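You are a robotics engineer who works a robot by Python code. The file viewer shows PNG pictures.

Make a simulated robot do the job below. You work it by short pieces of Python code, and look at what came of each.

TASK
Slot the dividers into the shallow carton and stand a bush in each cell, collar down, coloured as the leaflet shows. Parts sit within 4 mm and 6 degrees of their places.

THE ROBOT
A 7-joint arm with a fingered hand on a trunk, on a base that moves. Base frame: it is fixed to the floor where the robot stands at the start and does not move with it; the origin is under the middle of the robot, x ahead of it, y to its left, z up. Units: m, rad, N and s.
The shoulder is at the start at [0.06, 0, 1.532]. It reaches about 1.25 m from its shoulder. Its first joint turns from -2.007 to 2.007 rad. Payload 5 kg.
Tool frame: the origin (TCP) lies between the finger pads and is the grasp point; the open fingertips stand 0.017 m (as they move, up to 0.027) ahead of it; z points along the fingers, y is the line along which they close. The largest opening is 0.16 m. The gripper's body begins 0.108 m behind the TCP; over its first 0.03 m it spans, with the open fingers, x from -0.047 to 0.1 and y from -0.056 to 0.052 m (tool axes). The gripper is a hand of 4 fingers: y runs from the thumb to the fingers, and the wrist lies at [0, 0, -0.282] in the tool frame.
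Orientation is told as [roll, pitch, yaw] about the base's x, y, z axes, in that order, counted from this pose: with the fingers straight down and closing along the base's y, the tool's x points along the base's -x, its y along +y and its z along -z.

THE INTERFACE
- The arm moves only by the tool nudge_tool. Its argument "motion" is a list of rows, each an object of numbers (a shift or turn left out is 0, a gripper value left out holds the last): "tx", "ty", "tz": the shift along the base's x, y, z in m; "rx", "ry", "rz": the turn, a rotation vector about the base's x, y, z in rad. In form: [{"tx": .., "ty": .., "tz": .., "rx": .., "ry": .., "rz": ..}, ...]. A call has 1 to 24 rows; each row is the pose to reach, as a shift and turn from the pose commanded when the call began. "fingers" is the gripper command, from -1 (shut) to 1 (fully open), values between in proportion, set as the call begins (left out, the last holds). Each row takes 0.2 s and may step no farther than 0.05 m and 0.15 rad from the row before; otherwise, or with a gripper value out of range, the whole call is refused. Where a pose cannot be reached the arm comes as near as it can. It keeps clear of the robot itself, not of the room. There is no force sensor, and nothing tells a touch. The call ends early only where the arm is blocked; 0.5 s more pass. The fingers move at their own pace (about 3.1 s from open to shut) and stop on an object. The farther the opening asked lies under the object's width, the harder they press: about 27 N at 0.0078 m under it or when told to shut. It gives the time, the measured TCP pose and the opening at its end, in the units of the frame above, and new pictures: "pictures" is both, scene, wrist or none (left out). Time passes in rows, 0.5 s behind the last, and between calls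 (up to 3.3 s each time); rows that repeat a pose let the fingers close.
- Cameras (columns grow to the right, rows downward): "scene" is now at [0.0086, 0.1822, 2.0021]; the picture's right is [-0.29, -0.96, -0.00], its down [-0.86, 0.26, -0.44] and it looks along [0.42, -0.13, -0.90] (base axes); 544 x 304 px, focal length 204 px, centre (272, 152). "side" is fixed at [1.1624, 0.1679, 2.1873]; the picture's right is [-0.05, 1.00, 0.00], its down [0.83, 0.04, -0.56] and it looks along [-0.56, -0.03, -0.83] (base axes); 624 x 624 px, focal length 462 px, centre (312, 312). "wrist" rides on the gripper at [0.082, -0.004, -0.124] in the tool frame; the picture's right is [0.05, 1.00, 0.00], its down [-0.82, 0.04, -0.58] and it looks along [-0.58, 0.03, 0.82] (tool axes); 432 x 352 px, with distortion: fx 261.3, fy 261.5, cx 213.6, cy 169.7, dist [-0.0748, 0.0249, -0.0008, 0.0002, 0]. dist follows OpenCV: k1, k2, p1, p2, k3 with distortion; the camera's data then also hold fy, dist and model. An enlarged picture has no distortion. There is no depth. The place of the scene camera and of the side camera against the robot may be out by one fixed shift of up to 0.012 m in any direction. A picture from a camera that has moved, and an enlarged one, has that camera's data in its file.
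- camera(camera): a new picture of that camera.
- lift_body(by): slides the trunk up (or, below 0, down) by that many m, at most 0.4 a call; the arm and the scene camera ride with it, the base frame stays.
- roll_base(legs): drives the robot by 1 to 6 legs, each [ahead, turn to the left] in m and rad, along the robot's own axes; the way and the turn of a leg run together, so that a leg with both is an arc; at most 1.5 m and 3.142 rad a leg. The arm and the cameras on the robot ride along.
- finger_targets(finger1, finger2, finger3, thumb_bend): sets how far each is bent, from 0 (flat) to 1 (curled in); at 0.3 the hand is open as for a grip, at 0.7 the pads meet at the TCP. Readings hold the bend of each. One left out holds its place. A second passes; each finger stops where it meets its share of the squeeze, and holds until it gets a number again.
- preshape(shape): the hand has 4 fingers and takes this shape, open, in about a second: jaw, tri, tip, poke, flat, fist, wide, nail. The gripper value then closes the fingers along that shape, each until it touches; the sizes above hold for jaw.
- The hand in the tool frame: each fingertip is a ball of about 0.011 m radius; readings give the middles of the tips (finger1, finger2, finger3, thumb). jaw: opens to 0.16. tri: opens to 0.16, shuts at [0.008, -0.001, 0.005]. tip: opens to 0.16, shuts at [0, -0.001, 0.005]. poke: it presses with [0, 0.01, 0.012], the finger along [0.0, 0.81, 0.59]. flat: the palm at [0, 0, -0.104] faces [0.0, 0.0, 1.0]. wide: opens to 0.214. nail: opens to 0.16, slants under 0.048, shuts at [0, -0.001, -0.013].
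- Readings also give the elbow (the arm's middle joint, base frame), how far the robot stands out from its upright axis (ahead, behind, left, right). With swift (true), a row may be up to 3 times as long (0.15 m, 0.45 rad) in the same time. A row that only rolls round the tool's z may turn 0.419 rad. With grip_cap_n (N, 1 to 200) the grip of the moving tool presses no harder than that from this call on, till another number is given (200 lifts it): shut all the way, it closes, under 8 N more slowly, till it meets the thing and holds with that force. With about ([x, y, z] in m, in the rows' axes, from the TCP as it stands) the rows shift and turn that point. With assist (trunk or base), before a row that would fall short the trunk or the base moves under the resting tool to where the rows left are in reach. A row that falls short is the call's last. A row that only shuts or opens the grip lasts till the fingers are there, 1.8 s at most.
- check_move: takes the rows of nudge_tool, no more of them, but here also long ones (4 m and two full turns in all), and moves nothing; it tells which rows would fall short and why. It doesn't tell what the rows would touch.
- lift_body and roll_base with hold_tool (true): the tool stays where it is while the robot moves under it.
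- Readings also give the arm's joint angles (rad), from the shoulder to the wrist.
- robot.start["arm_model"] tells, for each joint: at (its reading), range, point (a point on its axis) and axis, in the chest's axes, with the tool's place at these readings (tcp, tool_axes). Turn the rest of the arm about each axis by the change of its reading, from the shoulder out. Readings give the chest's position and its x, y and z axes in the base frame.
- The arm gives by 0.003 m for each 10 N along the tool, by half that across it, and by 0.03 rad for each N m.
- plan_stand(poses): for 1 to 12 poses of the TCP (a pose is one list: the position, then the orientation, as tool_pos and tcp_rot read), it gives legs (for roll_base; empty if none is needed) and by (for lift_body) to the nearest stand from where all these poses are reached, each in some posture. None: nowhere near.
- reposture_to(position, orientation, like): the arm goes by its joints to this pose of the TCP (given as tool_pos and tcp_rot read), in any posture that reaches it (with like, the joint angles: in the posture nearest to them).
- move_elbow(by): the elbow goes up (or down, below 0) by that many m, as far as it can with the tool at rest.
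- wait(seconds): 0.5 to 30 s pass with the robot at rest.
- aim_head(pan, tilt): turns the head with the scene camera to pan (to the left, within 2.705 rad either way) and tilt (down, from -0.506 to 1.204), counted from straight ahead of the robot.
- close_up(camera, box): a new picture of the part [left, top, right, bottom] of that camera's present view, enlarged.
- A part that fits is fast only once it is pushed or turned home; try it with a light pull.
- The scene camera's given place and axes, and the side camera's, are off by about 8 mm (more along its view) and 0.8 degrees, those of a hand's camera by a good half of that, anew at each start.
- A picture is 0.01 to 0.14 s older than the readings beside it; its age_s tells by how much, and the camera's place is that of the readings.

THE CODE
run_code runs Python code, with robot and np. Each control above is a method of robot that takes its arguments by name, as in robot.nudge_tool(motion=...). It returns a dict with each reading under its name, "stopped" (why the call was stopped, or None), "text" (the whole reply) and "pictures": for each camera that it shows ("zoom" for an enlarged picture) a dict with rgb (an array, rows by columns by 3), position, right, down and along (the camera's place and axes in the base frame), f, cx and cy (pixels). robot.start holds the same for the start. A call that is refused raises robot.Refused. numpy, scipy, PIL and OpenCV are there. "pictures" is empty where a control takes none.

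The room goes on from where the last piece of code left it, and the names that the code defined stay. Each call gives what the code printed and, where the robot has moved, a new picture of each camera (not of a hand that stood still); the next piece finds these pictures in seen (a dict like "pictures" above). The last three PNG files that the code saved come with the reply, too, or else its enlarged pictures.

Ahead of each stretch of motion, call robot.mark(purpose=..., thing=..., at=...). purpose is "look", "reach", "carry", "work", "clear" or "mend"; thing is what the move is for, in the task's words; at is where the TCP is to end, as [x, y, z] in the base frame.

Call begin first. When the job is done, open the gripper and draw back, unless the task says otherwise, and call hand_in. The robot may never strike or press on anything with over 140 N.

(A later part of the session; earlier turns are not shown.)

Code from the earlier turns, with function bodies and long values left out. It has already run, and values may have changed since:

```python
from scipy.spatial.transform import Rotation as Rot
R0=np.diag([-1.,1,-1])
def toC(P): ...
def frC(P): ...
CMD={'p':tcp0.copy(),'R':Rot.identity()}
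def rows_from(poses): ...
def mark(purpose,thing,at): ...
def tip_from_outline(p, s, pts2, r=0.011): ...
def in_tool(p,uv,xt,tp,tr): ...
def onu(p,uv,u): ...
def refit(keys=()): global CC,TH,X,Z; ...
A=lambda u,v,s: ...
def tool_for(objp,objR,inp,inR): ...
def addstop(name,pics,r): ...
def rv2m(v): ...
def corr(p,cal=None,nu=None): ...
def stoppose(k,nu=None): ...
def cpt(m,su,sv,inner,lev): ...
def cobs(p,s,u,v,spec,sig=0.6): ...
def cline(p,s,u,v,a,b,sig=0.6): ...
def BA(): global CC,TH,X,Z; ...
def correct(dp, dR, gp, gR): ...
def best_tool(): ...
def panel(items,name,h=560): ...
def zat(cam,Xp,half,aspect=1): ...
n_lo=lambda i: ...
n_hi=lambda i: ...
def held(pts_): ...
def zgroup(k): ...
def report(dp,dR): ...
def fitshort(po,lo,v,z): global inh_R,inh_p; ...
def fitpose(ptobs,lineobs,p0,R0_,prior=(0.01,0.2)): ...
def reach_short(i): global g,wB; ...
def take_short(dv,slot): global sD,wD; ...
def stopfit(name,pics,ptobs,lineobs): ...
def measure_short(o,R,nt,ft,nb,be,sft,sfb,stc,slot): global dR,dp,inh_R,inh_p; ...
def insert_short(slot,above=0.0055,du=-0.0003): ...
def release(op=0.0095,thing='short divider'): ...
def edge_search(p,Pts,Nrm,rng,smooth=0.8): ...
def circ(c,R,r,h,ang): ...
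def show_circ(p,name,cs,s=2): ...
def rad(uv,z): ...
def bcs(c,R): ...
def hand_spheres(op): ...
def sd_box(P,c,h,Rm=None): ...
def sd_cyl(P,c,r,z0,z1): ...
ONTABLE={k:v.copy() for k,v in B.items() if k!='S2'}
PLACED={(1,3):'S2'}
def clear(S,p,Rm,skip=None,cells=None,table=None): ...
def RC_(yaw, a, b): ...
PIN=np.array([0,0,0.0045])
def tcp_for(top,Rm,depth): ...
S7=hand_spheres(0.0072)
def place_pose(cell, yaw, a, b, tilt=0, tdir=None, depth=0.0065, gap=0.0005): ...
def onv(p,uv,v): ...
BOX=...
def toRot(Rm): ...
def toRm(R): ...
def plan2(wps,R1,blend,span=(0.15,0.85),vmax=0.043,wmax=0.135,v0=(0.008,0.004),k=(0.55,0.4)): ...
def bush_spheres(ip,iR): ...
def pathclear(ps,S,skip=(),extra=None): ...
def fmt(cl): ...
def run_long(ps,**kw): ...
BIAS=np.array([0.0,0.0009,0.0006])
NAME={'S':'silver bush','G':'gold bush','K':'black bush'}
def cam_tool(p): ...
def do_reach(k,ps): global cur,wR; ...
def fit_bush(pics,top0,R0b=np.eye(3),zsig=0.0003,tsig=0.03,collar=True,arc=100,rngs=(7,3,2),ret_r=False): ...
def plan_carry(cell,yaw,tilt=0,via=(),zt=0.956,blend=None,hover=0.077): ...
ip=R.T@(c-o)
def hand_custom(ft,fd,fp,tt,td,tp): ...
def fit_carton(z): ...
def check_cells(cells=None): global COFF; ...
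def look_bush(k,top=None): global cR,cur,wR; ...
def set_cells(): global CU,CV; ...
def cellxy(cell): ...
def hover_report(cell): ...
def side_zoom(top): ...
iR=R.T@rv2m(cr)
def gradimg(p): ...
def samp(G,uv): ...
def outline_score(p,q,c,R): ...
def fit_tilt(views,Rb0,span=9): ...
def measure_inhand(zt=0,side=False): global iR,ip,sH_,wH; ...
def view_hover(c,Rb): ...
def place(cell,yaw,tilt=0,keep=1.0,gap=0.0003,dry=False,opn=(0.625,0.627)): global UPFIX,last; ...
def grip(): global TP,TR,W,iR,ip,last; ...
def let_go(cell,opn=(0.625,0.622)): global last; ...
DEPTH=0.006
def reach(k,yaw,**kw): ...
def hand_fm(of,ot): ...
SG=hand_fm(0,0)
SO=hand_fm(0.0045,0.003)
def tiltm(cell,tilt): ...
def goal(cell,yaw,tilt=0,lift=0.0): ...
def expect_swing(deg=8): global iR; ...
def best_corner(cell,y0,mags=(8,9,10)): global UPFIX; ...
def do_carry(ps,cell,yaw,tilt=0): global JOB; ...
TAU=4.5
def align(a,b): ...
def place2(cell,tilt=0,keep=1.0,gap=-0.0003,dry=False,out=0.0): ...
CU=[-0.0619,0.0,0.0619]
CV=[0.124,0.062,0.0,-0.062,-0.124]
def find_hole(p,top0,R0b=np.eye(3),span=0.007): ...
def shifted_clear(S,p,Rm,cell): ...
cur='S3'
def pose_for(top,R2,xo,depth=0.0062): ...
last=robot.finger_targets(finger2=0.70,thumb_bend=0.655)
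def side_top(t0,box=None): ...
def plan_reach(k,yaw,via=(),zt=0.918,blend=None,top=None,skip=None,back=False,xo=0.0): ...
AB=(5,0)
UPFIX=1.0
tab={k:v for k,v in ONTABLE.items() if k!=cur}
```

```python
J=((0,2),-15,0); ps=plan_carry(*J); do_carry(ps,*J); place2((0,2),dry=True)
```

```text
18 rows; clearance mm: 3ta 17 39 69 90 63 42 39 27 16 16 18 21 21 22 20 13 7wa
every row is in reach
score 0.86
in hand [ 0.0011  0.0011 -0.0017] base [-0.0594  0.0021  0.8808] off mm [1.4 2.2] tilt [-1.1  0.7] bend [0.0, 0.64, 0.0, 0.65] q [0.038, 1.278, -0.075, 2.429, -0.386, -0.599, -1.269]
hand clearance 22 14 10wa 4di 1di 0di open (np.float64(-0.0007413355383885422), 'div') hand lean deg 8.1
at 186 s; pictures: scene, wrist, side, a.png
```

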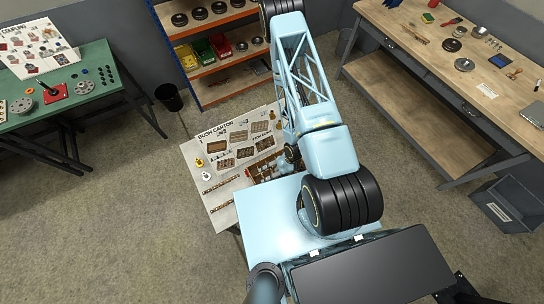

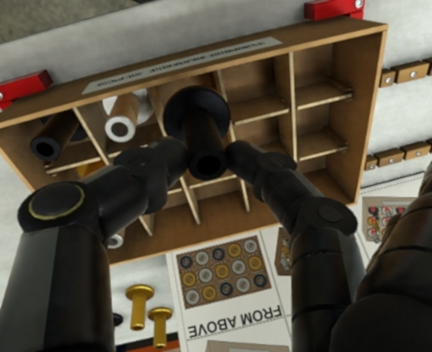

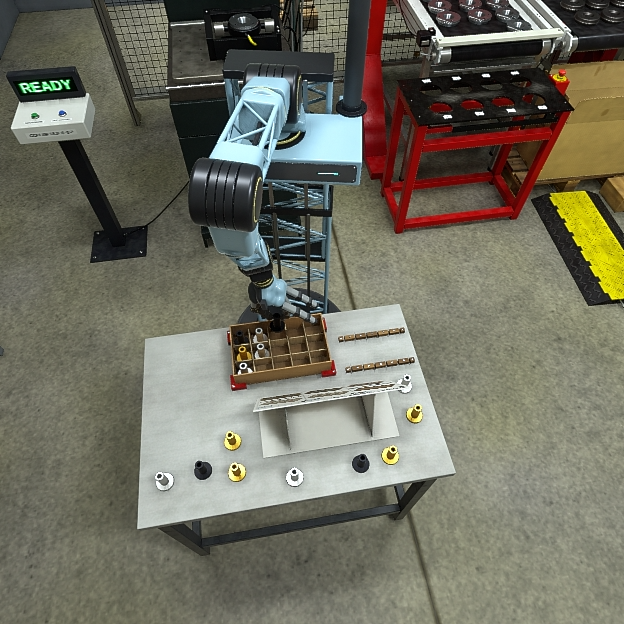

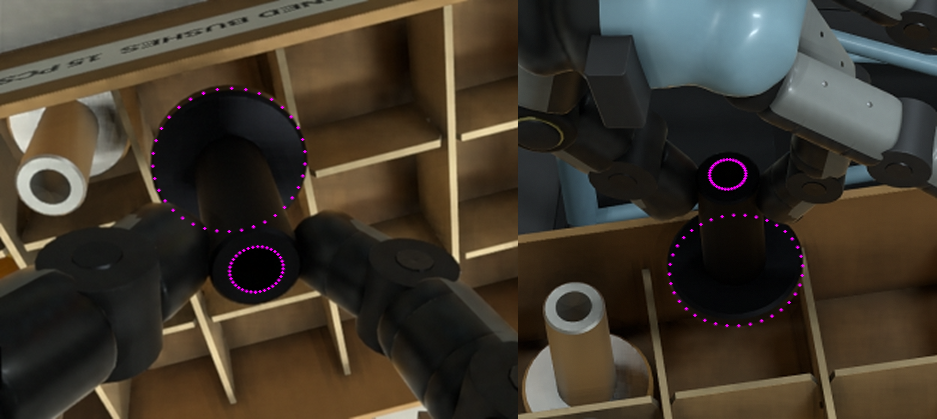

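```python
place2((0,2),gap=0.0003)
```

```text
hand clearance 22 15 10wa 5di 1di 0di open (np.float64(-0.00014133553838860825), 'div') hand lean deg 8.1
Traceback (most recent call last):
  File "code108", line 1, in <module>
    place2((0,2),gap=0.0003)
    ~~~~~~^^^^^^^^^^^^^^^^^^
  File "code86", line 22, in place2
    assert min(c[0] for c in cl)>0.0005 and co[0]>-0.0005
           ^^^^^^^^^^^^^^^^^^^^^^^^^^^^^^^^^^^^^^^^^^^^^^
AssertionError
at 186 s; pictures: none, as the robot has not moved
```

```python
pC,Rm=goal((0,2),-15,0,0.0003)
for S_,n in((SG,'SG'),(SO,'SO')):
    c=clear(S_,pC,Rm,(0,2),None,tab); i=c[2]; print(n,c,S_[i],pC+Rm@S_[i,:3])
for t in (last['fingertips'][1],last['fingertips'][3]):
    print(pC+Rm@np.array(t), clear(np.array([list(t)+[0.011]]),pC,Rm,(0,2),None,tab))
```

```text
SG (np.float64(-0.00014219703937630663), 'div', 142) [-0.004  -0.03    0.0132  0.003 ] [-0.0637 -0.0289  0.8514]
SO (np.float64(-0.0005846288696577428), 'div', 142) [-0.004  -0.033   0.0132  0.003 ] [-0.0644 -0.0318  0.8509]
[-0.0544  0.0193  0.8611] (np.float64(0.005367988983121408), 'div', 0)
[-0.0653 -0.0233  0.8611] (np.float64(0.0028464056879385913), 'div', 0)
at 186 s; pictures: none, as the robot has not moved
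```

```python
place2((0,2),gap=0.001)
```

```text
hand clearance 22 15 11wa 6di 2di 1di open (np.float64(0.0005586644616114257), 'div') hand lean deg 8.1
set down: base z 0.8045 off mm [0.4 0. ] bend [0.0, 0.64, 0.0, 0.65]
released: top off mm [ 0.6 -1.3] score 1.26 tips [0.0002, 0.0252, 0.0088] [0.0005, -0.025, 0.0062]
at 190 s; pictures: scene, wrist, side, b.png
```

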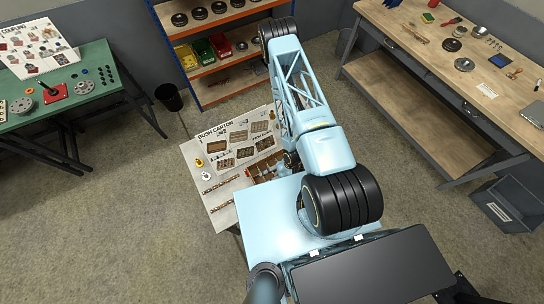

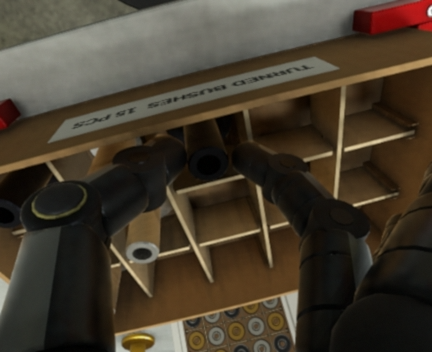

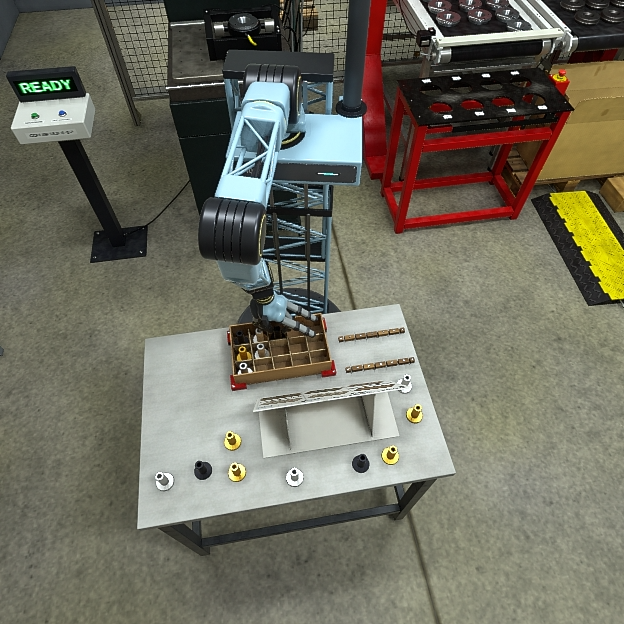

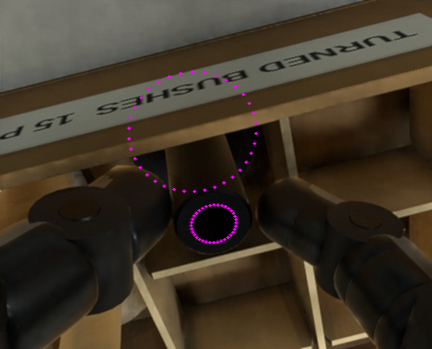

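```python
for yaw in (-60,-45,-35,-25,-15):
    try:
        print(yaw); ps=plan_reach('G2',yaw)
    except AssertionError as e: print('fail',e)
```

```text
-60
17 rows; clearance mm: 2(0 9(0 20 30 30 33 15 -14le -16le -16le -17le 11le 22 22 17 14 12
every row is in reach
fail 
-45
17 rows; clearance mm: 2(0 9(0 20 30 30 33 24 -12le -16le -14le -15le 0le 19 22 22 23 24
every row is in reach
fail 
-35
17 rows; clearance mm: 2(0 9(0 20 30 30 32 28 -4le -15le -16le -18le -8le 12le 20 23 23 23
every row is in reach
fail 
-25
17 rows; clearance mm: 2(0 9(0 20 30 30 32 28 5le -14le -16le -16le -15le 1le 12le 17 20 22
every row is in reach
fail 
-15
17 rows; clearance mm: 2(0 9(0 20 30 30 32 28 15 -14le -16le -15le -17le -5le 1le 7le 10le 13
every row is in reach
fail
at 190 s; pictures: scene, wrist, side
```

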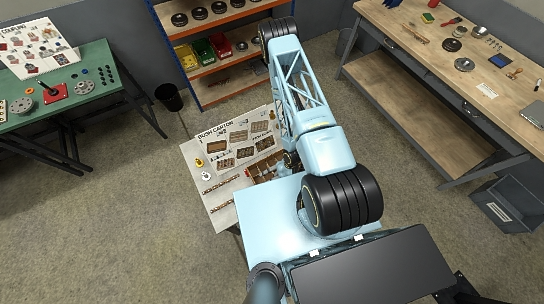

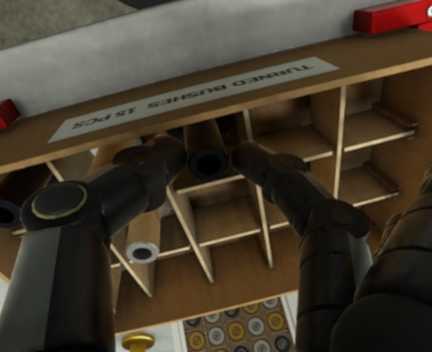

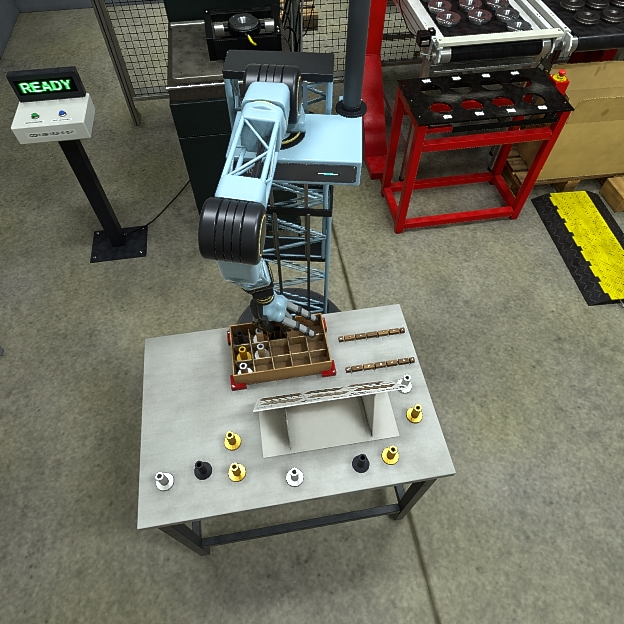

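```python
import io,contextlib,time
LEAF=[b for b in BOX if b[0] in('leaflet','gusset')]
def leafclear(ps,S):
    m=9; prev=(CMD['p'],CMD['R'])
    for p,R in ps:
        for pp,RR in[((p+prev[0])/2,Rot.concatenate([R,prev[1]]).mean()),(p,R)]:
            P=toC(pp)+S[:,:3]@toRm(RR).T
            for n,c,h,Rb_ in LEAF: m=min(m,(sd_box(P,c,h,Rb_)-S[:,3]).min())
        prev=(p,R)
    return m
def raw_reach(k,yaw,via=(),zt=0.918,blend=None,back=False,xo=0.0):
    Rm=RC_(yaw,*AB); e=np.cross(Rm[:,1],[0,0,1.]); e/=np.linalg.norm(e); e*=np.sign(e@Rm[:,0])
    gC=tcp_for(ONTABLE[k],Rm,DEPTH)-xo*e; g=frC(gC-BIAS); up=np.r_[CMD['p'][:2],zt]
    if back: zax=CMD['R'].as_matrix()@R0[:,2]; up=CMD['p']+zax*(zt-CMD['p'][2])/zax[2]
    wps=[up]+[frC(v) for v in via]+[np.r_[g[:2],zt+0.008],g]
    blend=blend or [(0.022,0.03)]+[(0.08,0.08)]*len(via)+[(0.04,0.022)]
    return plan2(wps,toRot(Rm),blend,span=(0.035,0.04),v0=(0.009,0.004))
def raw_carry(cell,yaw,tilt=0,via=(),zt=0.956,blend=None,hover=0.077):
    pC,Rm=goal(cell,yaw,tilt,hover); tp=frC(pC-BIAS)
    wps=[np.r_[CMD['p'][:2],zt]]+[frC(v) for v in via]+[np.r_[tp[:2],max(zt,tp[2]+0.012)],tp]
    blend=blend or [(0.02,0.03)]+[(0.08,0.08)]*len(via)+[(0.04,0.012)]
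    return plan2(wps,toRot(Rm),blend,span=(0.05,0.01),v0=(0.008,0.006),k=(0.5,0.45))
def plen(ps): P=np.array([CMD['p']]+[p for p,_ in ps]); return np.linalg.norm(np.diff(P,axis=0),axis=1).sum()
t0=time.time()
for yaw in (-60,-45,-35):
    res=[]
    for u in (0.1,0.14,0.18,0.22):
        for v in (-0.21,-0.23,-0.25,-0.27):
            ps=raw_reach('G2',yaw,via=[(u,v,0.925)]); res.append((round(leafclear(ps,S7)*1000),round(plen(ps),3),u,v))
    print(yaw,sorted([r for r in res if r[0]>=14],key=lambda r:r[1])[:3], max(res))
print(time.time()-t0)
```

```text
-60 [] (12, np.float64(0.57), 0.1, -0.27)
-45 [(15, np.float64(0.551), 0.18, -0.27)] (15, np.float64(0.551), 0.18, -0.27)
-35 [] (5, np.float64(0.551), 0.18, -0.27)
0.9415850639343262
at 190 s; pictures: none, as the robot has not moved
```

```python
for yaw in (-55,-45,-35):
    res=[]
    for u in (0.18,0.22,0.25,0.28):
        for v in (-0.25,-0.27,-0.29,-0.31):
            ps=raw_reach('G2',yaw,via=[(u,v,0.925)]); res.append((round(leafclear(ps,S7)*1000),round(float(plen(ps)),3),u,v))
    print(yaw,sorted([r for r in res if r[0]>=14],key=lambda r:r[1])[:4], max(res))
for yaw in (60,75,90):
    for via in ([],[(0.12,-0.19,0.925)],[(0.14,-0.21,0.925)]):
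        ps=raw_reach('G2',yaw,via=via); print(yaw,via,round(leafclear(ps,S7)*1000),round(float(plen(ps)),3),len(ps))
```

```text
-55 [(16, 0.551, 0.18, -0.27), (19, 0.573, 0.18, -0.29), (19, 0.598, 0.18, -0.31), (15, 0.599, 0.22, -0.31)] (19, 0.598, 0.18, -0.31)
-45 [(15, 0.551, 0.18, -0.27), (18, 0.573, 0.18, -0.29), (20, 0.598, 0.18, -0.31), (14, 0.599, 0.22, -0.31)] (20, 0.598, 0.18, -0.31)
-35 [] (10, 0.599, 0.22, -0.31)
60 [] -5 0.472 17
60 [(0.12, -0.19, 0.925)] -5 0.499 18
60 [(0.14, -0.21, 0.925)] -5 0.506 18
75 [] 5 0.472 19
75 [(0.12, -0.19, 0.925)] 18 0.498 19
75 [(0.14, -0.21, 0.925)] 18 0.506 19
90 [] 4 0.473 21
90 [(0.12, -0.19, 0.925)] 11 0.499 21
90 [(0.14, -0.21, 0.925)] 11 0.507 21
at 190 s; pictures: none, as the robot has not moved
```

```python
reach('G2',-48,via=[(0.18,-0.29,0.925)])
```

```text
19 rows; clearance mm: 2(0 10(0 20 30 30 27 27 33 24 35 32 36 25 22 22 22 23 23 24
every row is in reach
tool [ 0.2804 -0.1825  0.8639] cmd [ 0.2801 -0.1827  0.8631] bush [ 0.2812 -0.1832  0.8652] was [ 0.2804 -0.1816  0.8652] score 0.81 fit 0.31 pinch offset (tool) [-0.0005 -0.      0.0002]
[0.0004, 0.0256, 0.0072] [0.0002, -0.028, 0.0038] q [0.319, 1.4, 0.168, 1.513, -0.382, 0.218, -0.874]
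carton moved mm,mm,deg [ 1.07 -0.15 -0.05]
cell offsets mm (u,v): {(1, 3): ([-0.9, -0.0], 0.1), (0, 3): ([-0.6, 0.7], 0.1), (1, 4): ([0.4, 1.8], 0.0), (0, 4): ([-0.7, -2.3], 0.5), (2, 4): ([-0.1, -0.0], 0.1), (0, 2): ([0.9, -0.1], 0.2)}
at 194 s; pictures: scene, wrist, side, a.png
```

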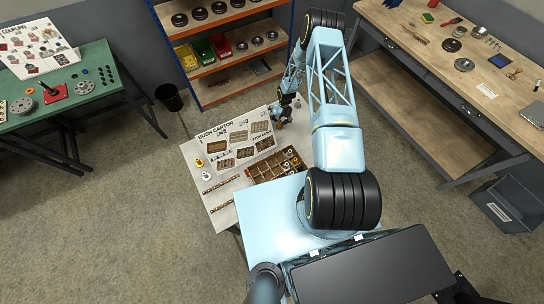

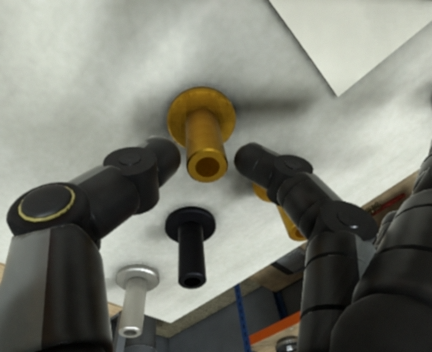

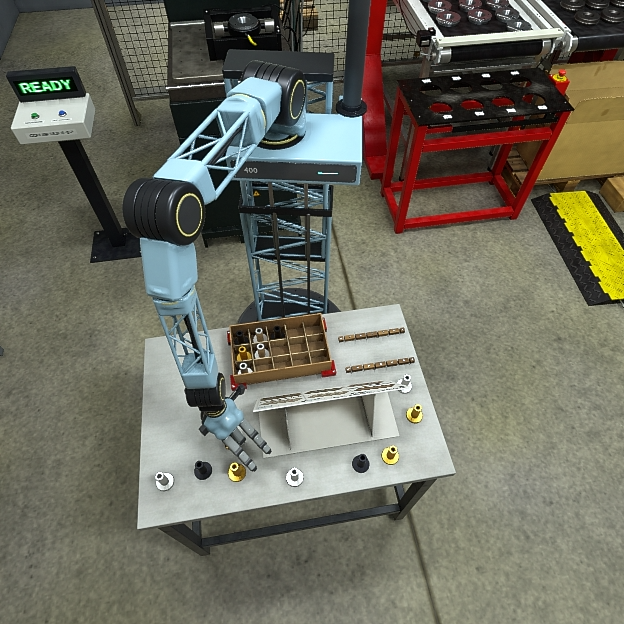

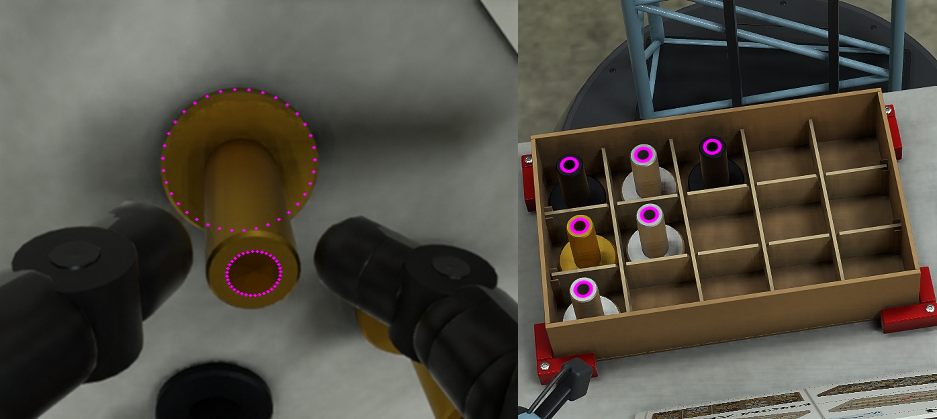

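```python
c,Rb=grip(); expect_swing(); UPFIX=1.0
def yaw_scan(cell,yaws,lift=0.001):
    tab={k:v for k,v in ONTABLE.items() if k!=cur}
    for yaw in yaws:
        pC,Rm=goal(cell,yaw,0,lift); a_=clear(SO,pC,Rm,cell,None,tab); b_=clear(SG,pC,Rm,cell,None,tab)
        ps_=[(frC(goal(cell,yaw,0,0.077)[0]),toRot(Rm))]; P=goal(cell,yaw,0,0.077)[0]+SG[:,:3]@Rm.T
        lc=min((sd_box(P,c_,h_,R_)-SG[:,3]).min() for n_,c_,h_,R_ in LEAF)
        print(yaw,'open %.1f %s  grip %.1f %s  leaflet at hover %.0f'%(a_[0]*1e3,a_[1],b_[0]*1e3,b_[1],lc*1e3))
yaw_scan((2,3),(-30,-25,-20,-15,-10,-5,0,10,15,20))
def via_scan_carry(J,us,vs,zs=(0.96,),need=15):
    S=np.vstack([hand_spheres(0),bush_spheres(ip,iR)]); res=[]
    for u in us:
        for v in vs:
            for z in zs:
                ps=raw_carry(*J,via=[(u,v,z)]); res.append((round(leafclear(ps,S)*1000),round(float(plen(ps)),3),u,v,z))
    print(sorted([r for r in res if r[0]>=need],key=lambda r:r[1])[:5], max(res))
via_scan_carry(((2,3),-15,0),(0.1,0.14,0.18,0.22),(-0.25,-0.27,-0.29,-0.31))
```

```text
grip: tips [0.0004, 0.0179, 0.0094] [0.0003, -0.023, 0.0036] bend [0.0, 0.65, 0.0, 0.65] in hand [-0.0009 -0.0006 -0.0013] tilt deg [ 0.5 -0.3] score 0.84
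-30 open 1.3 div  grip 2.8 div  leaflet at hover 72
-25 open 1.1 div  grip 2.3 div  leaflet at hover 81
-20 open 1.1 div  grip 2.0 div  leaflet at hover 89
-15 open 1.1 div  grip 1.8 div  leaflet at hover 98
-10 open 1.1 div  grip 1.8 div  leaflet at hover 106
-5 open 1.1 div  grip 1.8 div  leaflet at hover 113
0 open 1.1 div  grip 1.8 div  leaflet at hover 119
10 open 1.1 div  grip 1.7 div  leaflet at hover 119
15 open 1.1 div  grip 1.7 div  leaflet at hover 117
20 open 0.8 wall  grip 1.2 wall  leaflet at hover 115
[] (11, 0.468, 0.22, -0.31, 0.96)
at 195 s; pictures: scene, wrist, side, 441_zoom.png
```

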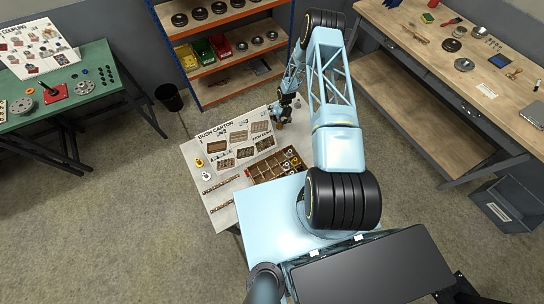

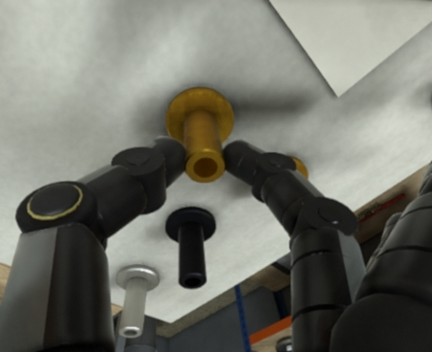

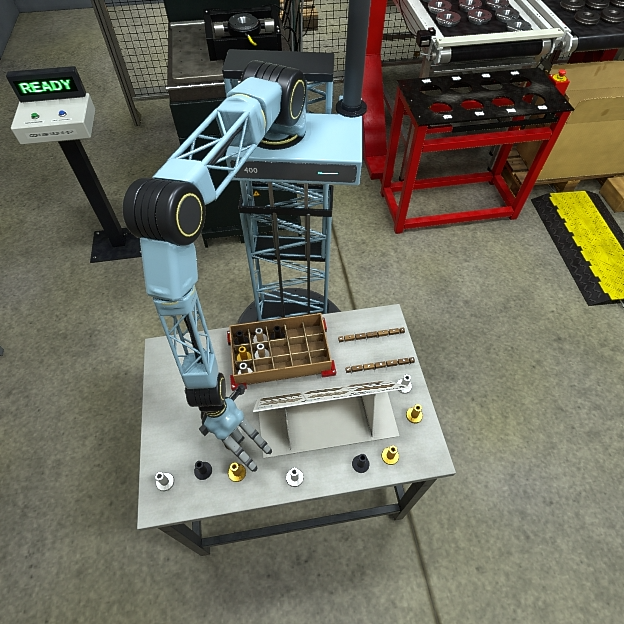

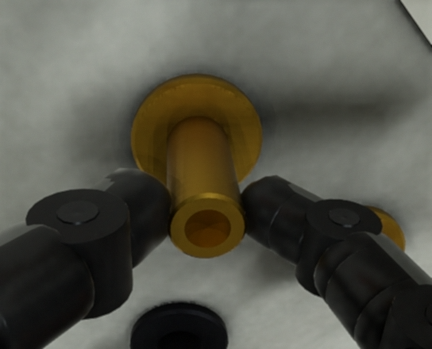

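```python
def raw_carry2(cell,yaw,tilt=0,via=(),z0=0.90,zt=0.956,blend=None,hover=0.077,span=(0.05,0.01)):
    pC,Rm=goal(cell,yaw,tilt,hover); tp=frC(pC-BIAS)
    wps=[np.r_[CMD['p'][:2],z0]]+[frC(v) for v in via]+[np.r_[tp[:2],max(zt,tp[2]+0.012)],tp]
    blend=blend or [(0.022,0.03)]+[(0.08,0.08)]*len(via)+[(0.04,0.012)]
    return plan2(wps,toRot(Rm),blend,span=span,v0=(0.008,0.006),k=(0.5,0.45))
def vet(ps):
    S=np.vstack([hand_spheres(0),bush_spheres(ip,iR)]); cl=pathclear(ps,S,skip=(cur,))
    print(len(ps),'rows; clearance mm:',fmt(cl)); txt=robot.check_move(motion=rows_from(ps[1::2][:23]+[ps[-1]]))['text'].split('\n')[0]; print(txt)
    assert min(c[0] for c in cl[1:])>0.002 and txt.startswith('every'); return ps
S=np.vstack([hand_spheres(0),bush_spheres(ip,iR)]); res=[]
J=((2,3),-25,0)
for u in (0.16,0.19,0.22,0.25):
    for v in (-0.26,-0.28,-0.30,-0.32):
        for sp in (0.05,0.15):
            ps=raw_carry2(*J,via=[(u,v,0.955)],z0=0.90,span=(sp,0.01)); res.append((round(leafclear(ps,S)*1000),round(float(plen(ps)),3),u,v,sp))
print(sorted([r for r in res if r[0]>=15],key=lambda r:r[1])[:8], max(res))
```

```text
[(15, 0.373, 0.16, -0.26, 0.15), (23, 0.396, 0.16, -0.28, 0.05), (21, 0.396, 0.16, -0.28, 0.15), (15, 0.415, 0.19, -0.3, 0.05), (23, 0.422, 0.16, -0.3, 0.05), (23, 0.422, 0.16, -0.3, 0.15), (22, 0.443, 0.19, -0.32, 0.05), (18, 0.443, 0.19, -0.32, 0.15)] (23, 0.449, 0.16, -0.32, 0.15)
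at 195 s; pictures: none, as the robot has not moved
```

```python
ps=vet(raw_carry2(*J,via=[(0.16,-0.28,0.958)],z0=0.90)); do_carry(ps,*J); place2((2,3),dry=True,gap=0.0005)
```

```text
14 rows; clearance mm: 3ta 16 26 23 25 26 36 23 17 17 16 15 11wa 6wa
every row is in reach
score 0.86
in hand [-0.0004  0.0009 -0.0013] base [ 0.0628 -0.0634  0.8808] off mm [-0.1 -1.2] tilt [-0.8  1.6] bend [0.0, 0.65, 0.0, 0.65] q [0.195, 1.183, 0.014, 2.199, -0.492, -0.274, -1.068]
hand clearance 22 12wa 9wa 6di 3di 2di open (np.float64(0.0006849454159535097), 'div') hand lean deg 8.3
at 199 s; pictures: scene, wrist, side, a.png
```

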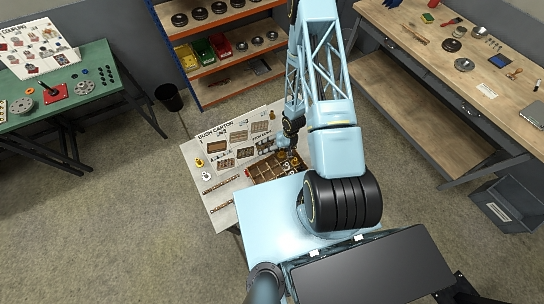

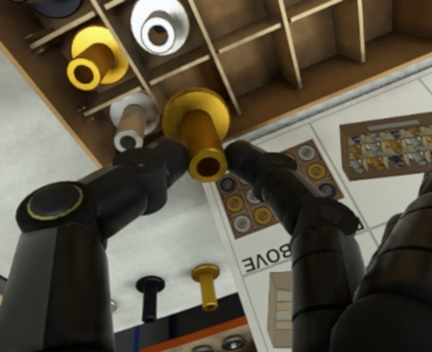

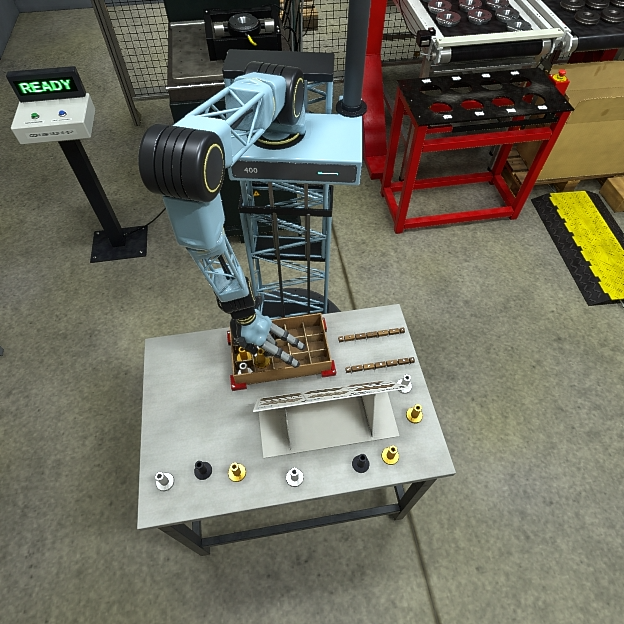

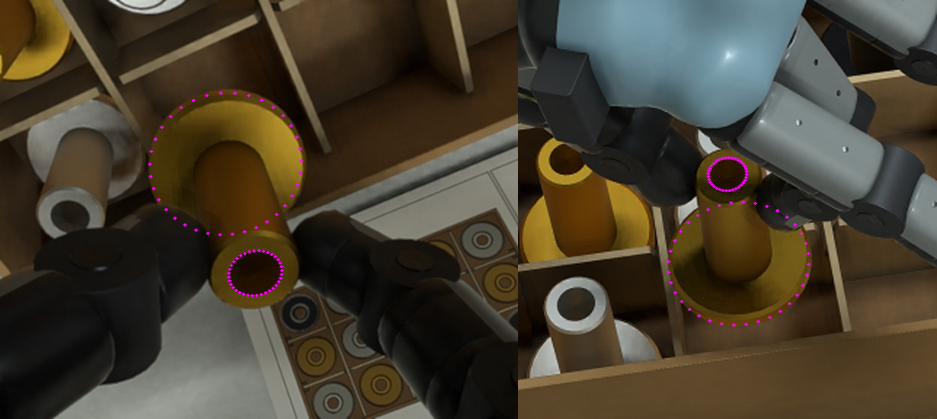

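```python
place2((2,3),gap=0.0005)
for yaw in (-60,-45,-30):
    res=[]
    for u in (0.1,0.14,0.18):
        for v in (-0.19,-0.21,-0.23,-0.25,-0.27):
            ps=raw_reach('K3',yaw,via=[(u,v,0.925)]); res.append((round(leafclear(ps,S7)*1000),round(float(plen(ps)),3),u,v))
    print(yaw,sorted([r for r in res if r[0]>=18],key=lambda r:r[1])[:3], max(res))
```

```text
hand clearance 22 12wa 9wa 6di 3di 2di open (np.float64(0.0006849454159535097), 'div') hand lean deg 8.3
set down: base z 0.8038 off mm [ 0.9 -0.9] bend [0.0, 0.65, 0.0, 0.65]
released: top off mm [1.  0.2] score 1.46 tips [0.0002, 0.0239, 0.0077] [0.0001, -0.0248, 0.0052]
-60 [(21, 0.496, 0.1, -0.23), (32, 0.511, 0.1, -0.25), (35, 0.525, 0.1, -0.27)] (35, 0.525, 0.1, -0.27)
-45 [(20, 0.496, 0.1, -0.23), (18, 0.502, 0.14, -0.27), (32, 0.511, 0.1, -0.25)] (40, 0.526, 0.1, -0.27)
-30 [(22, 0.502, 0.14, -0.27), (28, 0.511, 0.1, -0.25), (40, 0.526, 0.1, -0.27)] (40, 0.526, 0.1, -0.27)
at 202 s; pictures: scene, wrist, side, b.png
```

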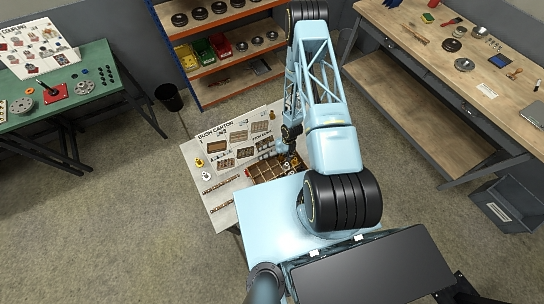

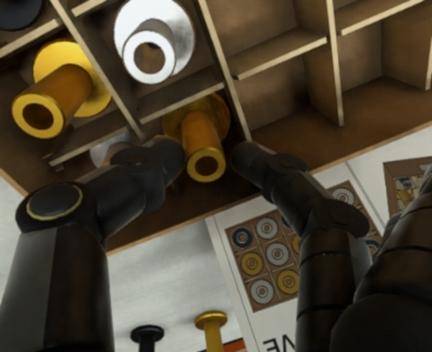

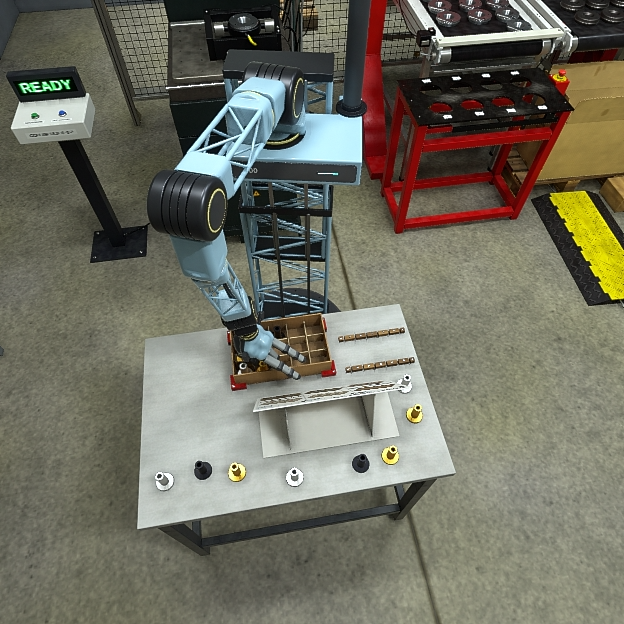

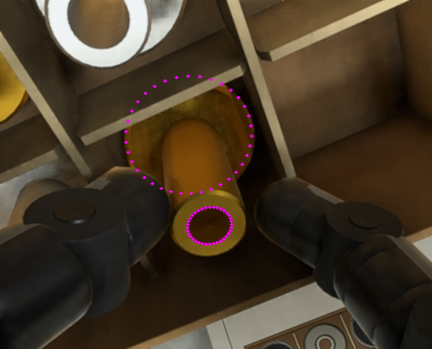

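```python
reach('K3',-42,via=[(0.1,-0.24,0.925)])
```

```text
17 rows; clearance mm: 5wa 10wa 21 26 32 32 34 25 28 51 78 72 59 45 36 31 27
every row is in reach
tool [ 0.3526 -0.274   0.8648] cmd [ 0.3521 -0.2744  0.8631] bush [ 0.3533 -0.2747  0.8652] was [ 0.3523 -0.2732  0.8652] score 0.88 fit 0.48 pinch offset (tool) [-0.0005 -0.0003  0.0015]
[0.0005, 0.026, 0.0075] [-0.0002, -0.0293, 0.0038] q [0.45, 1.524, 0.321, 1.154, -0.497, 0.515, -1.056]
carton moved mm,mm,deg [ 1.1  -0.16 -0.06]
cell offsets mm (u,v): {(1, 3): ([-0.9, -0.0], 0.1), (0, 3): ([-0.6, 0.7], 0.1), (1, 4): ([0.4, 1.8], 0.0), (0, 4): ([-0.6, -2.3], 0.1), (2, 4): ([-0.2, -0.0], 0.1), (0, 2): ([0.9, -0.1], 0.3), (2, 3): ([1.5, 0.7], 0.1)}
at 206 s; pictures: scene, wrist, side, a.png
```

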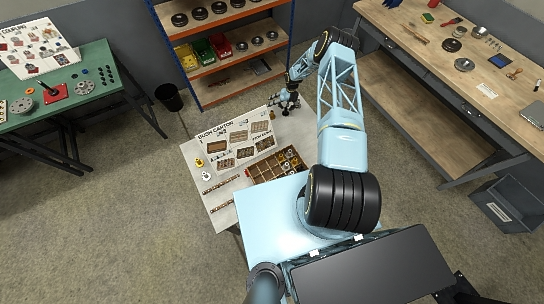

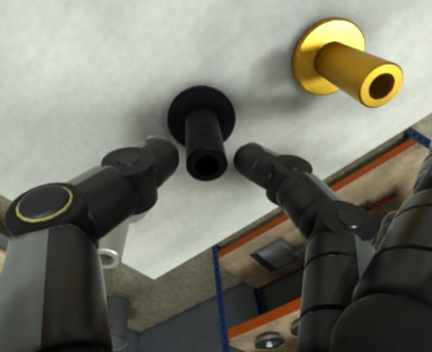

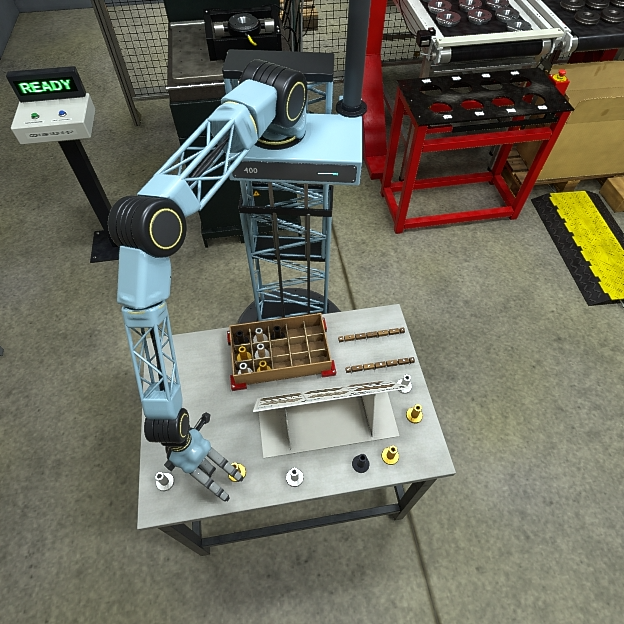

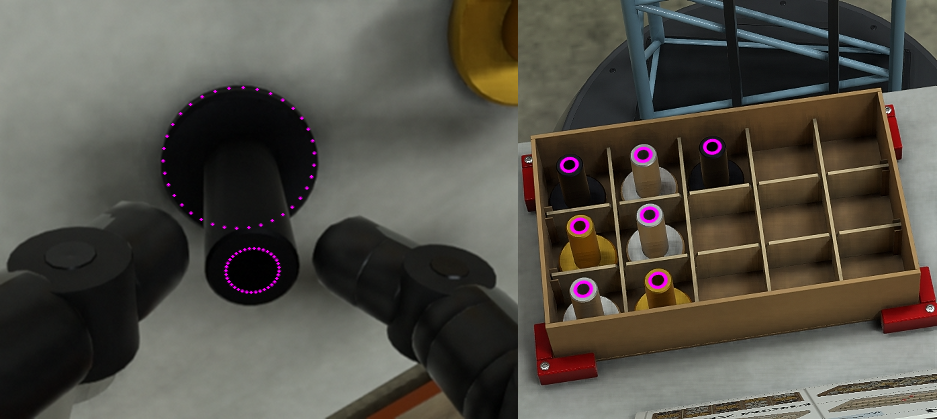

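```python
c,Rb=grip(); expect_swing(); UPFIX=1.0
yaw_scan((2,2),(-35,-30,-25,-20,-15))
def best_via(J,us,vs,zs=(0.958,),z0=0.90,need=20,**kw):
    S=np.vstack([hand_spheres(0),bush_spheres(ip,iR)]); res=[]
    for u in us:
        for v in vs:
            for z in zs:
                ps=raw_carry2(*J,via=[(u,v,z)],z0=z0,**kw); res.append((round(leafclear(ps,S)*1000),round(float(plen(ps)),3),u,v,z))
    ok=sorted([r for r in res if r[0]>=need],key=lambda r:r[1]); print(ok[:4],max(res)); return ok[0][2:]
J=((2,2),-25,0); v_=best_via(J,(0.06,0.1,0.14,0.18),(-0.22,-0.24,-0.26,-0.28,-0.30)); ps=vet(raw_carry2(*J,via=[v_],z0=0.93))
```

```text
grip: tips [-0.0002, 0.0187, 0.0101] [0.0008, -0.0226, 0.0046] bend [0.0, 0.65, 0.0, 0.66] in hand [ 0.0001 -0.0002  0.    ] tilt deg [ 0.4 -0.3] score 0.87
-35 open 1.3 wall  grip 3.6 wall  leaflet at hover 68
-30 open 2.3 div  grip 3.4 div  leaflet at hover 74
-25 open 2.3 div  grip 3.1 div  leaflet at hover 82
-20 open 2.3 div  grip 2.9 div  leaflet at hover 89
-15 open 2.3 div  grip 2.8 div  leaflet at hover 97
[(25, 0.504, 0.14, -0.26, 0.958), (28, 0.514, 0.1, -0.24, 0.958), (31, 0.52, 0.14, -0.28, 0.958), (40, 0.529, 0.1, -0.26, 0.958)] (64, 0.595, 0.06, -0.3, 0.958)
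17 rows; clearance mm: 2ta 15 36 59 71 51 36 35 30 16 16 16 16 16 15 11wa 5wa
every row is in reach
at 207 s; pictures: scene, wrist, side, 462_zoom.png
```

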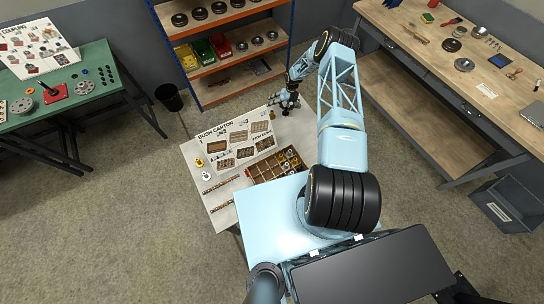

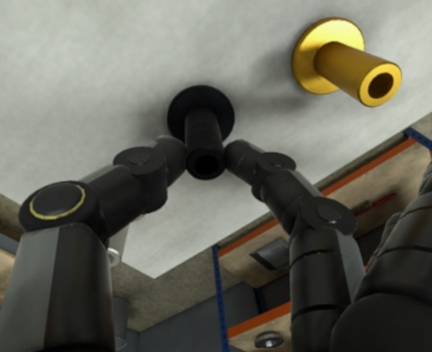

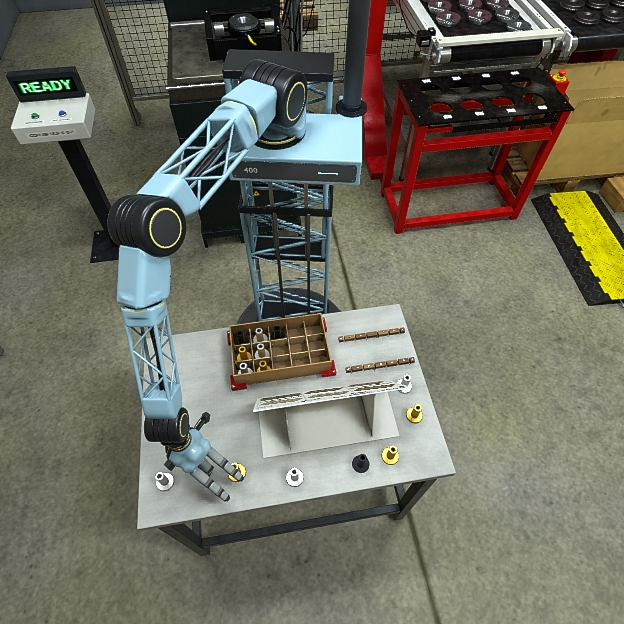

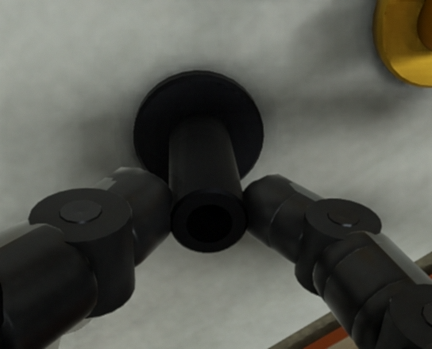

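```python
do_carry(ps,*J); place2((2,2),dry=True,gap=0.0002)
```

```text
score 0.91
in hand [0.0007 0.0013 0.    ] base [ 0.0652 -0.0011  0.8813] off mm [ 2.2 -0.9] tilt [-1.3  2.2] bend [0.0, 0.64, 0.0, 0.66] q [0.049, 1.182, 0.019, 2.236, -0.386, -0.318, -1.03]
hand clearance 22 12wa 9wa 7di 3di 2di open (np.float64(0.0014250695541189974), 'div') hand lean deg 8.6
at 211 s; pictures: scene, wrist, side, a.png
```

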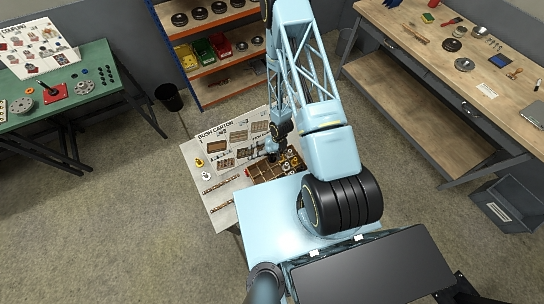

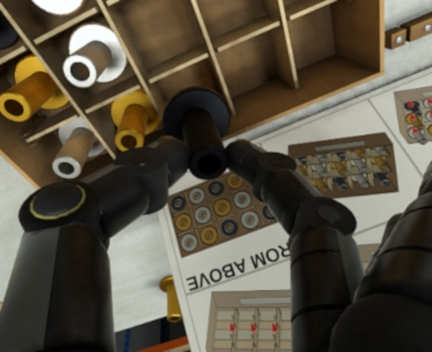

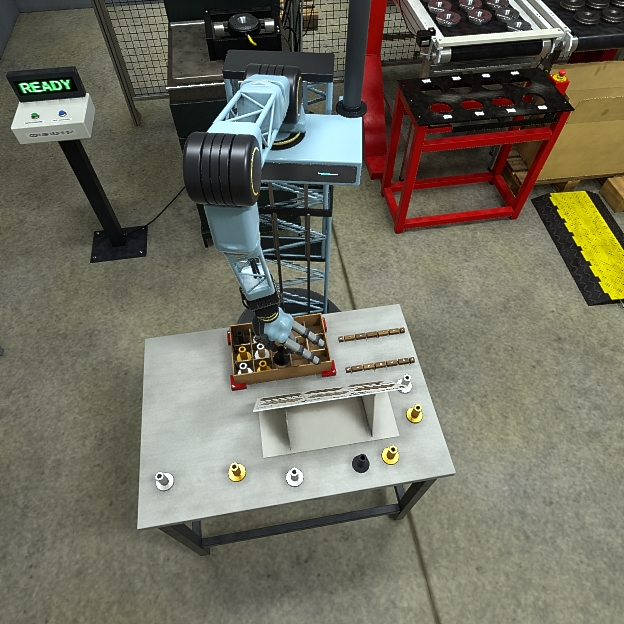

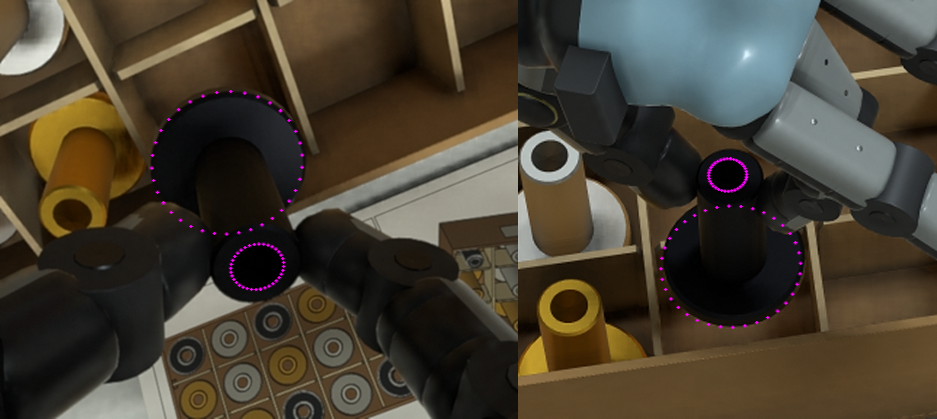

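```python
place2((2,2),gap=0.0002)
def best_via_reach(k,yaws,us,vs,zs=(0.925,),need=20,**kw):
    for yaw in yaws:
        res=[]
        for u in us:
            for v in vs:
                for z in zs:
                    ps=raw_reach(k,yaw,via=[(u,v,z)],**kw); res.append((round(leafclear(ps,S7)*1000),round(float(plen(ps)),3),u,v,z))
        print(k,yaw,sorted([r for r in res if r[0]>=need],key=lambda r:r[1])[:3], max(res))
best_via_reach('G3',(-70,-60,-45,-30,-15),(0.1,0.14,0.18,0.22),(-0.23,-0.26,-0.29,-0.32))
best_via_reach('S4',(-60,-45,-30),(0.06,0.1,0.14),(-0.17,-0.2,-0.23,-0.26))
```

```text
hand clearance 22 12wa 9wa 7di 3di 2di open (np.float64(0.0014250695541189974), 'div') hand lean deg 8.6
set down: base z 0.8032 off mm [-0.6  0.3] bend [0.0, 0.64, 0.0, 0.65]
released: top off mm [0.7 1. ] score 1.36 tips [0.0, 0.0249, 0.0076] [0.0001, -0.0263, 0.0043]
G3 -70 [] (-5, 0.624, 0.18, -0.32, 0.925)
G3 -60 [] (-4, 0.624, 0.18, -0.32, 0.925)
G3 -45 [] (7, 0.669, 0.1, -0.32, 0.925)
G3 -30 [(21, 0.606, 0.14, -0.29, 0.925), (25, 0.645, 0.14, -0.32, 0.925), (26, 0.669, 0.1, -0.32, 0.925)] (26, 0.669, 0.1, -0.32, 0.925)
G3 -15 [(20, 0.645, 0.14, -0.32, 0.925)] (20, 0.645, 0.14, -0.32, 0.925)
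S4 -60 [(25, 0.614, 0.1, -0.23, 0.925), (23, 0.616, 0.06, -0.17, 0.925), (39, 0.627, 0.06, -0.2, 0.925)] (44, 0.656, 0.06, -0.26, 0.925)
S4 -45 [(28, 0.615, 0.1, -0.23, 0.925), (23, 0.616, 0.06, -0.17, 0.925), (39, 0.627, 0.06, -0.2, 0.925)] (44, 0.656, 0.06, -0.26, 0.925)
S4 -30 [(29, 0.615, 0.1, -0.23, 0.925), (22, 0.616, 0.06, -0.17, 0.925), (40, 0.627, 0.06, -0.2, 0.925)] (44, 0.656, 0.06, -0.26, 0.925)
at 214 s; pictures: scene, wrist, side, b.png
```

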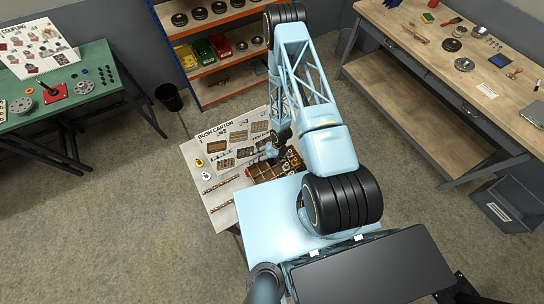

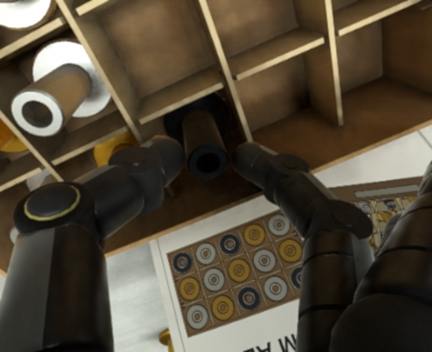

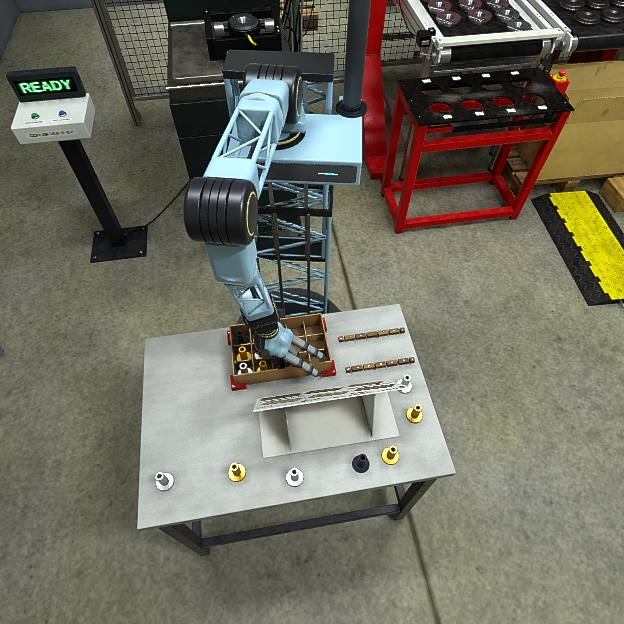

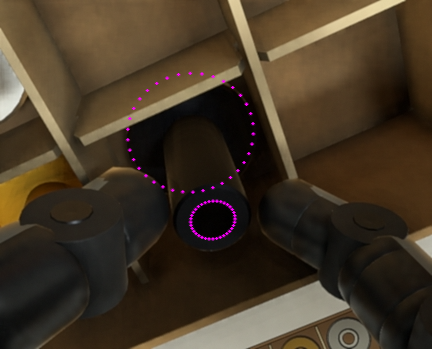

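```python
reach('S4',-40,via=[(0.1,-0.23,0.925)])
```

```text
20 rows; clearance mm: 5wa 10wa 20 29 28 27 29 28 45 45 64 93 89 92 102 84 69 58 51 47
every row is in reach
tool [ 0.3668 -0.384   0.8644] cmd [ 0.3659 -0.3842  0.8631] bush [ 0.3669 -0.3849  0.8652] was [ 0.3661 -0.383   0.8652] score 0.19 fit 0.32 pinch offset (tool) [ 0.0009 -0.0002  0.0004]
[-0.0001, 0.0249, 0.0061] [0.0, -0.0282, 0.0041] q [0.546, 1.655, 0.419, 0.82, -0.508, 0.735, -1.283]
carton moved mm,mm,deg [ 1.13 -0.17 -0.06]
cell offsets mm (u,v): {(1, 3): ([-0.9, -0.0], 0.1), (0, 3): ([-0.6, 0.7], 0.0), (1, 4): ([0.4, 1.8], 0.1), (0, 4): ([-0.7, -2.3], 0.5), (2, 4): ([-0.1, -0.0], 0.3), (0, 2): ([0.9, -0.1], 0.5), (2, 3): ([1.5, 0.6], 0.1), (2, 2): ([0.0, 0.7], 0.1)}
at 219 s; pictures: scene, wrist, side, a.png
```

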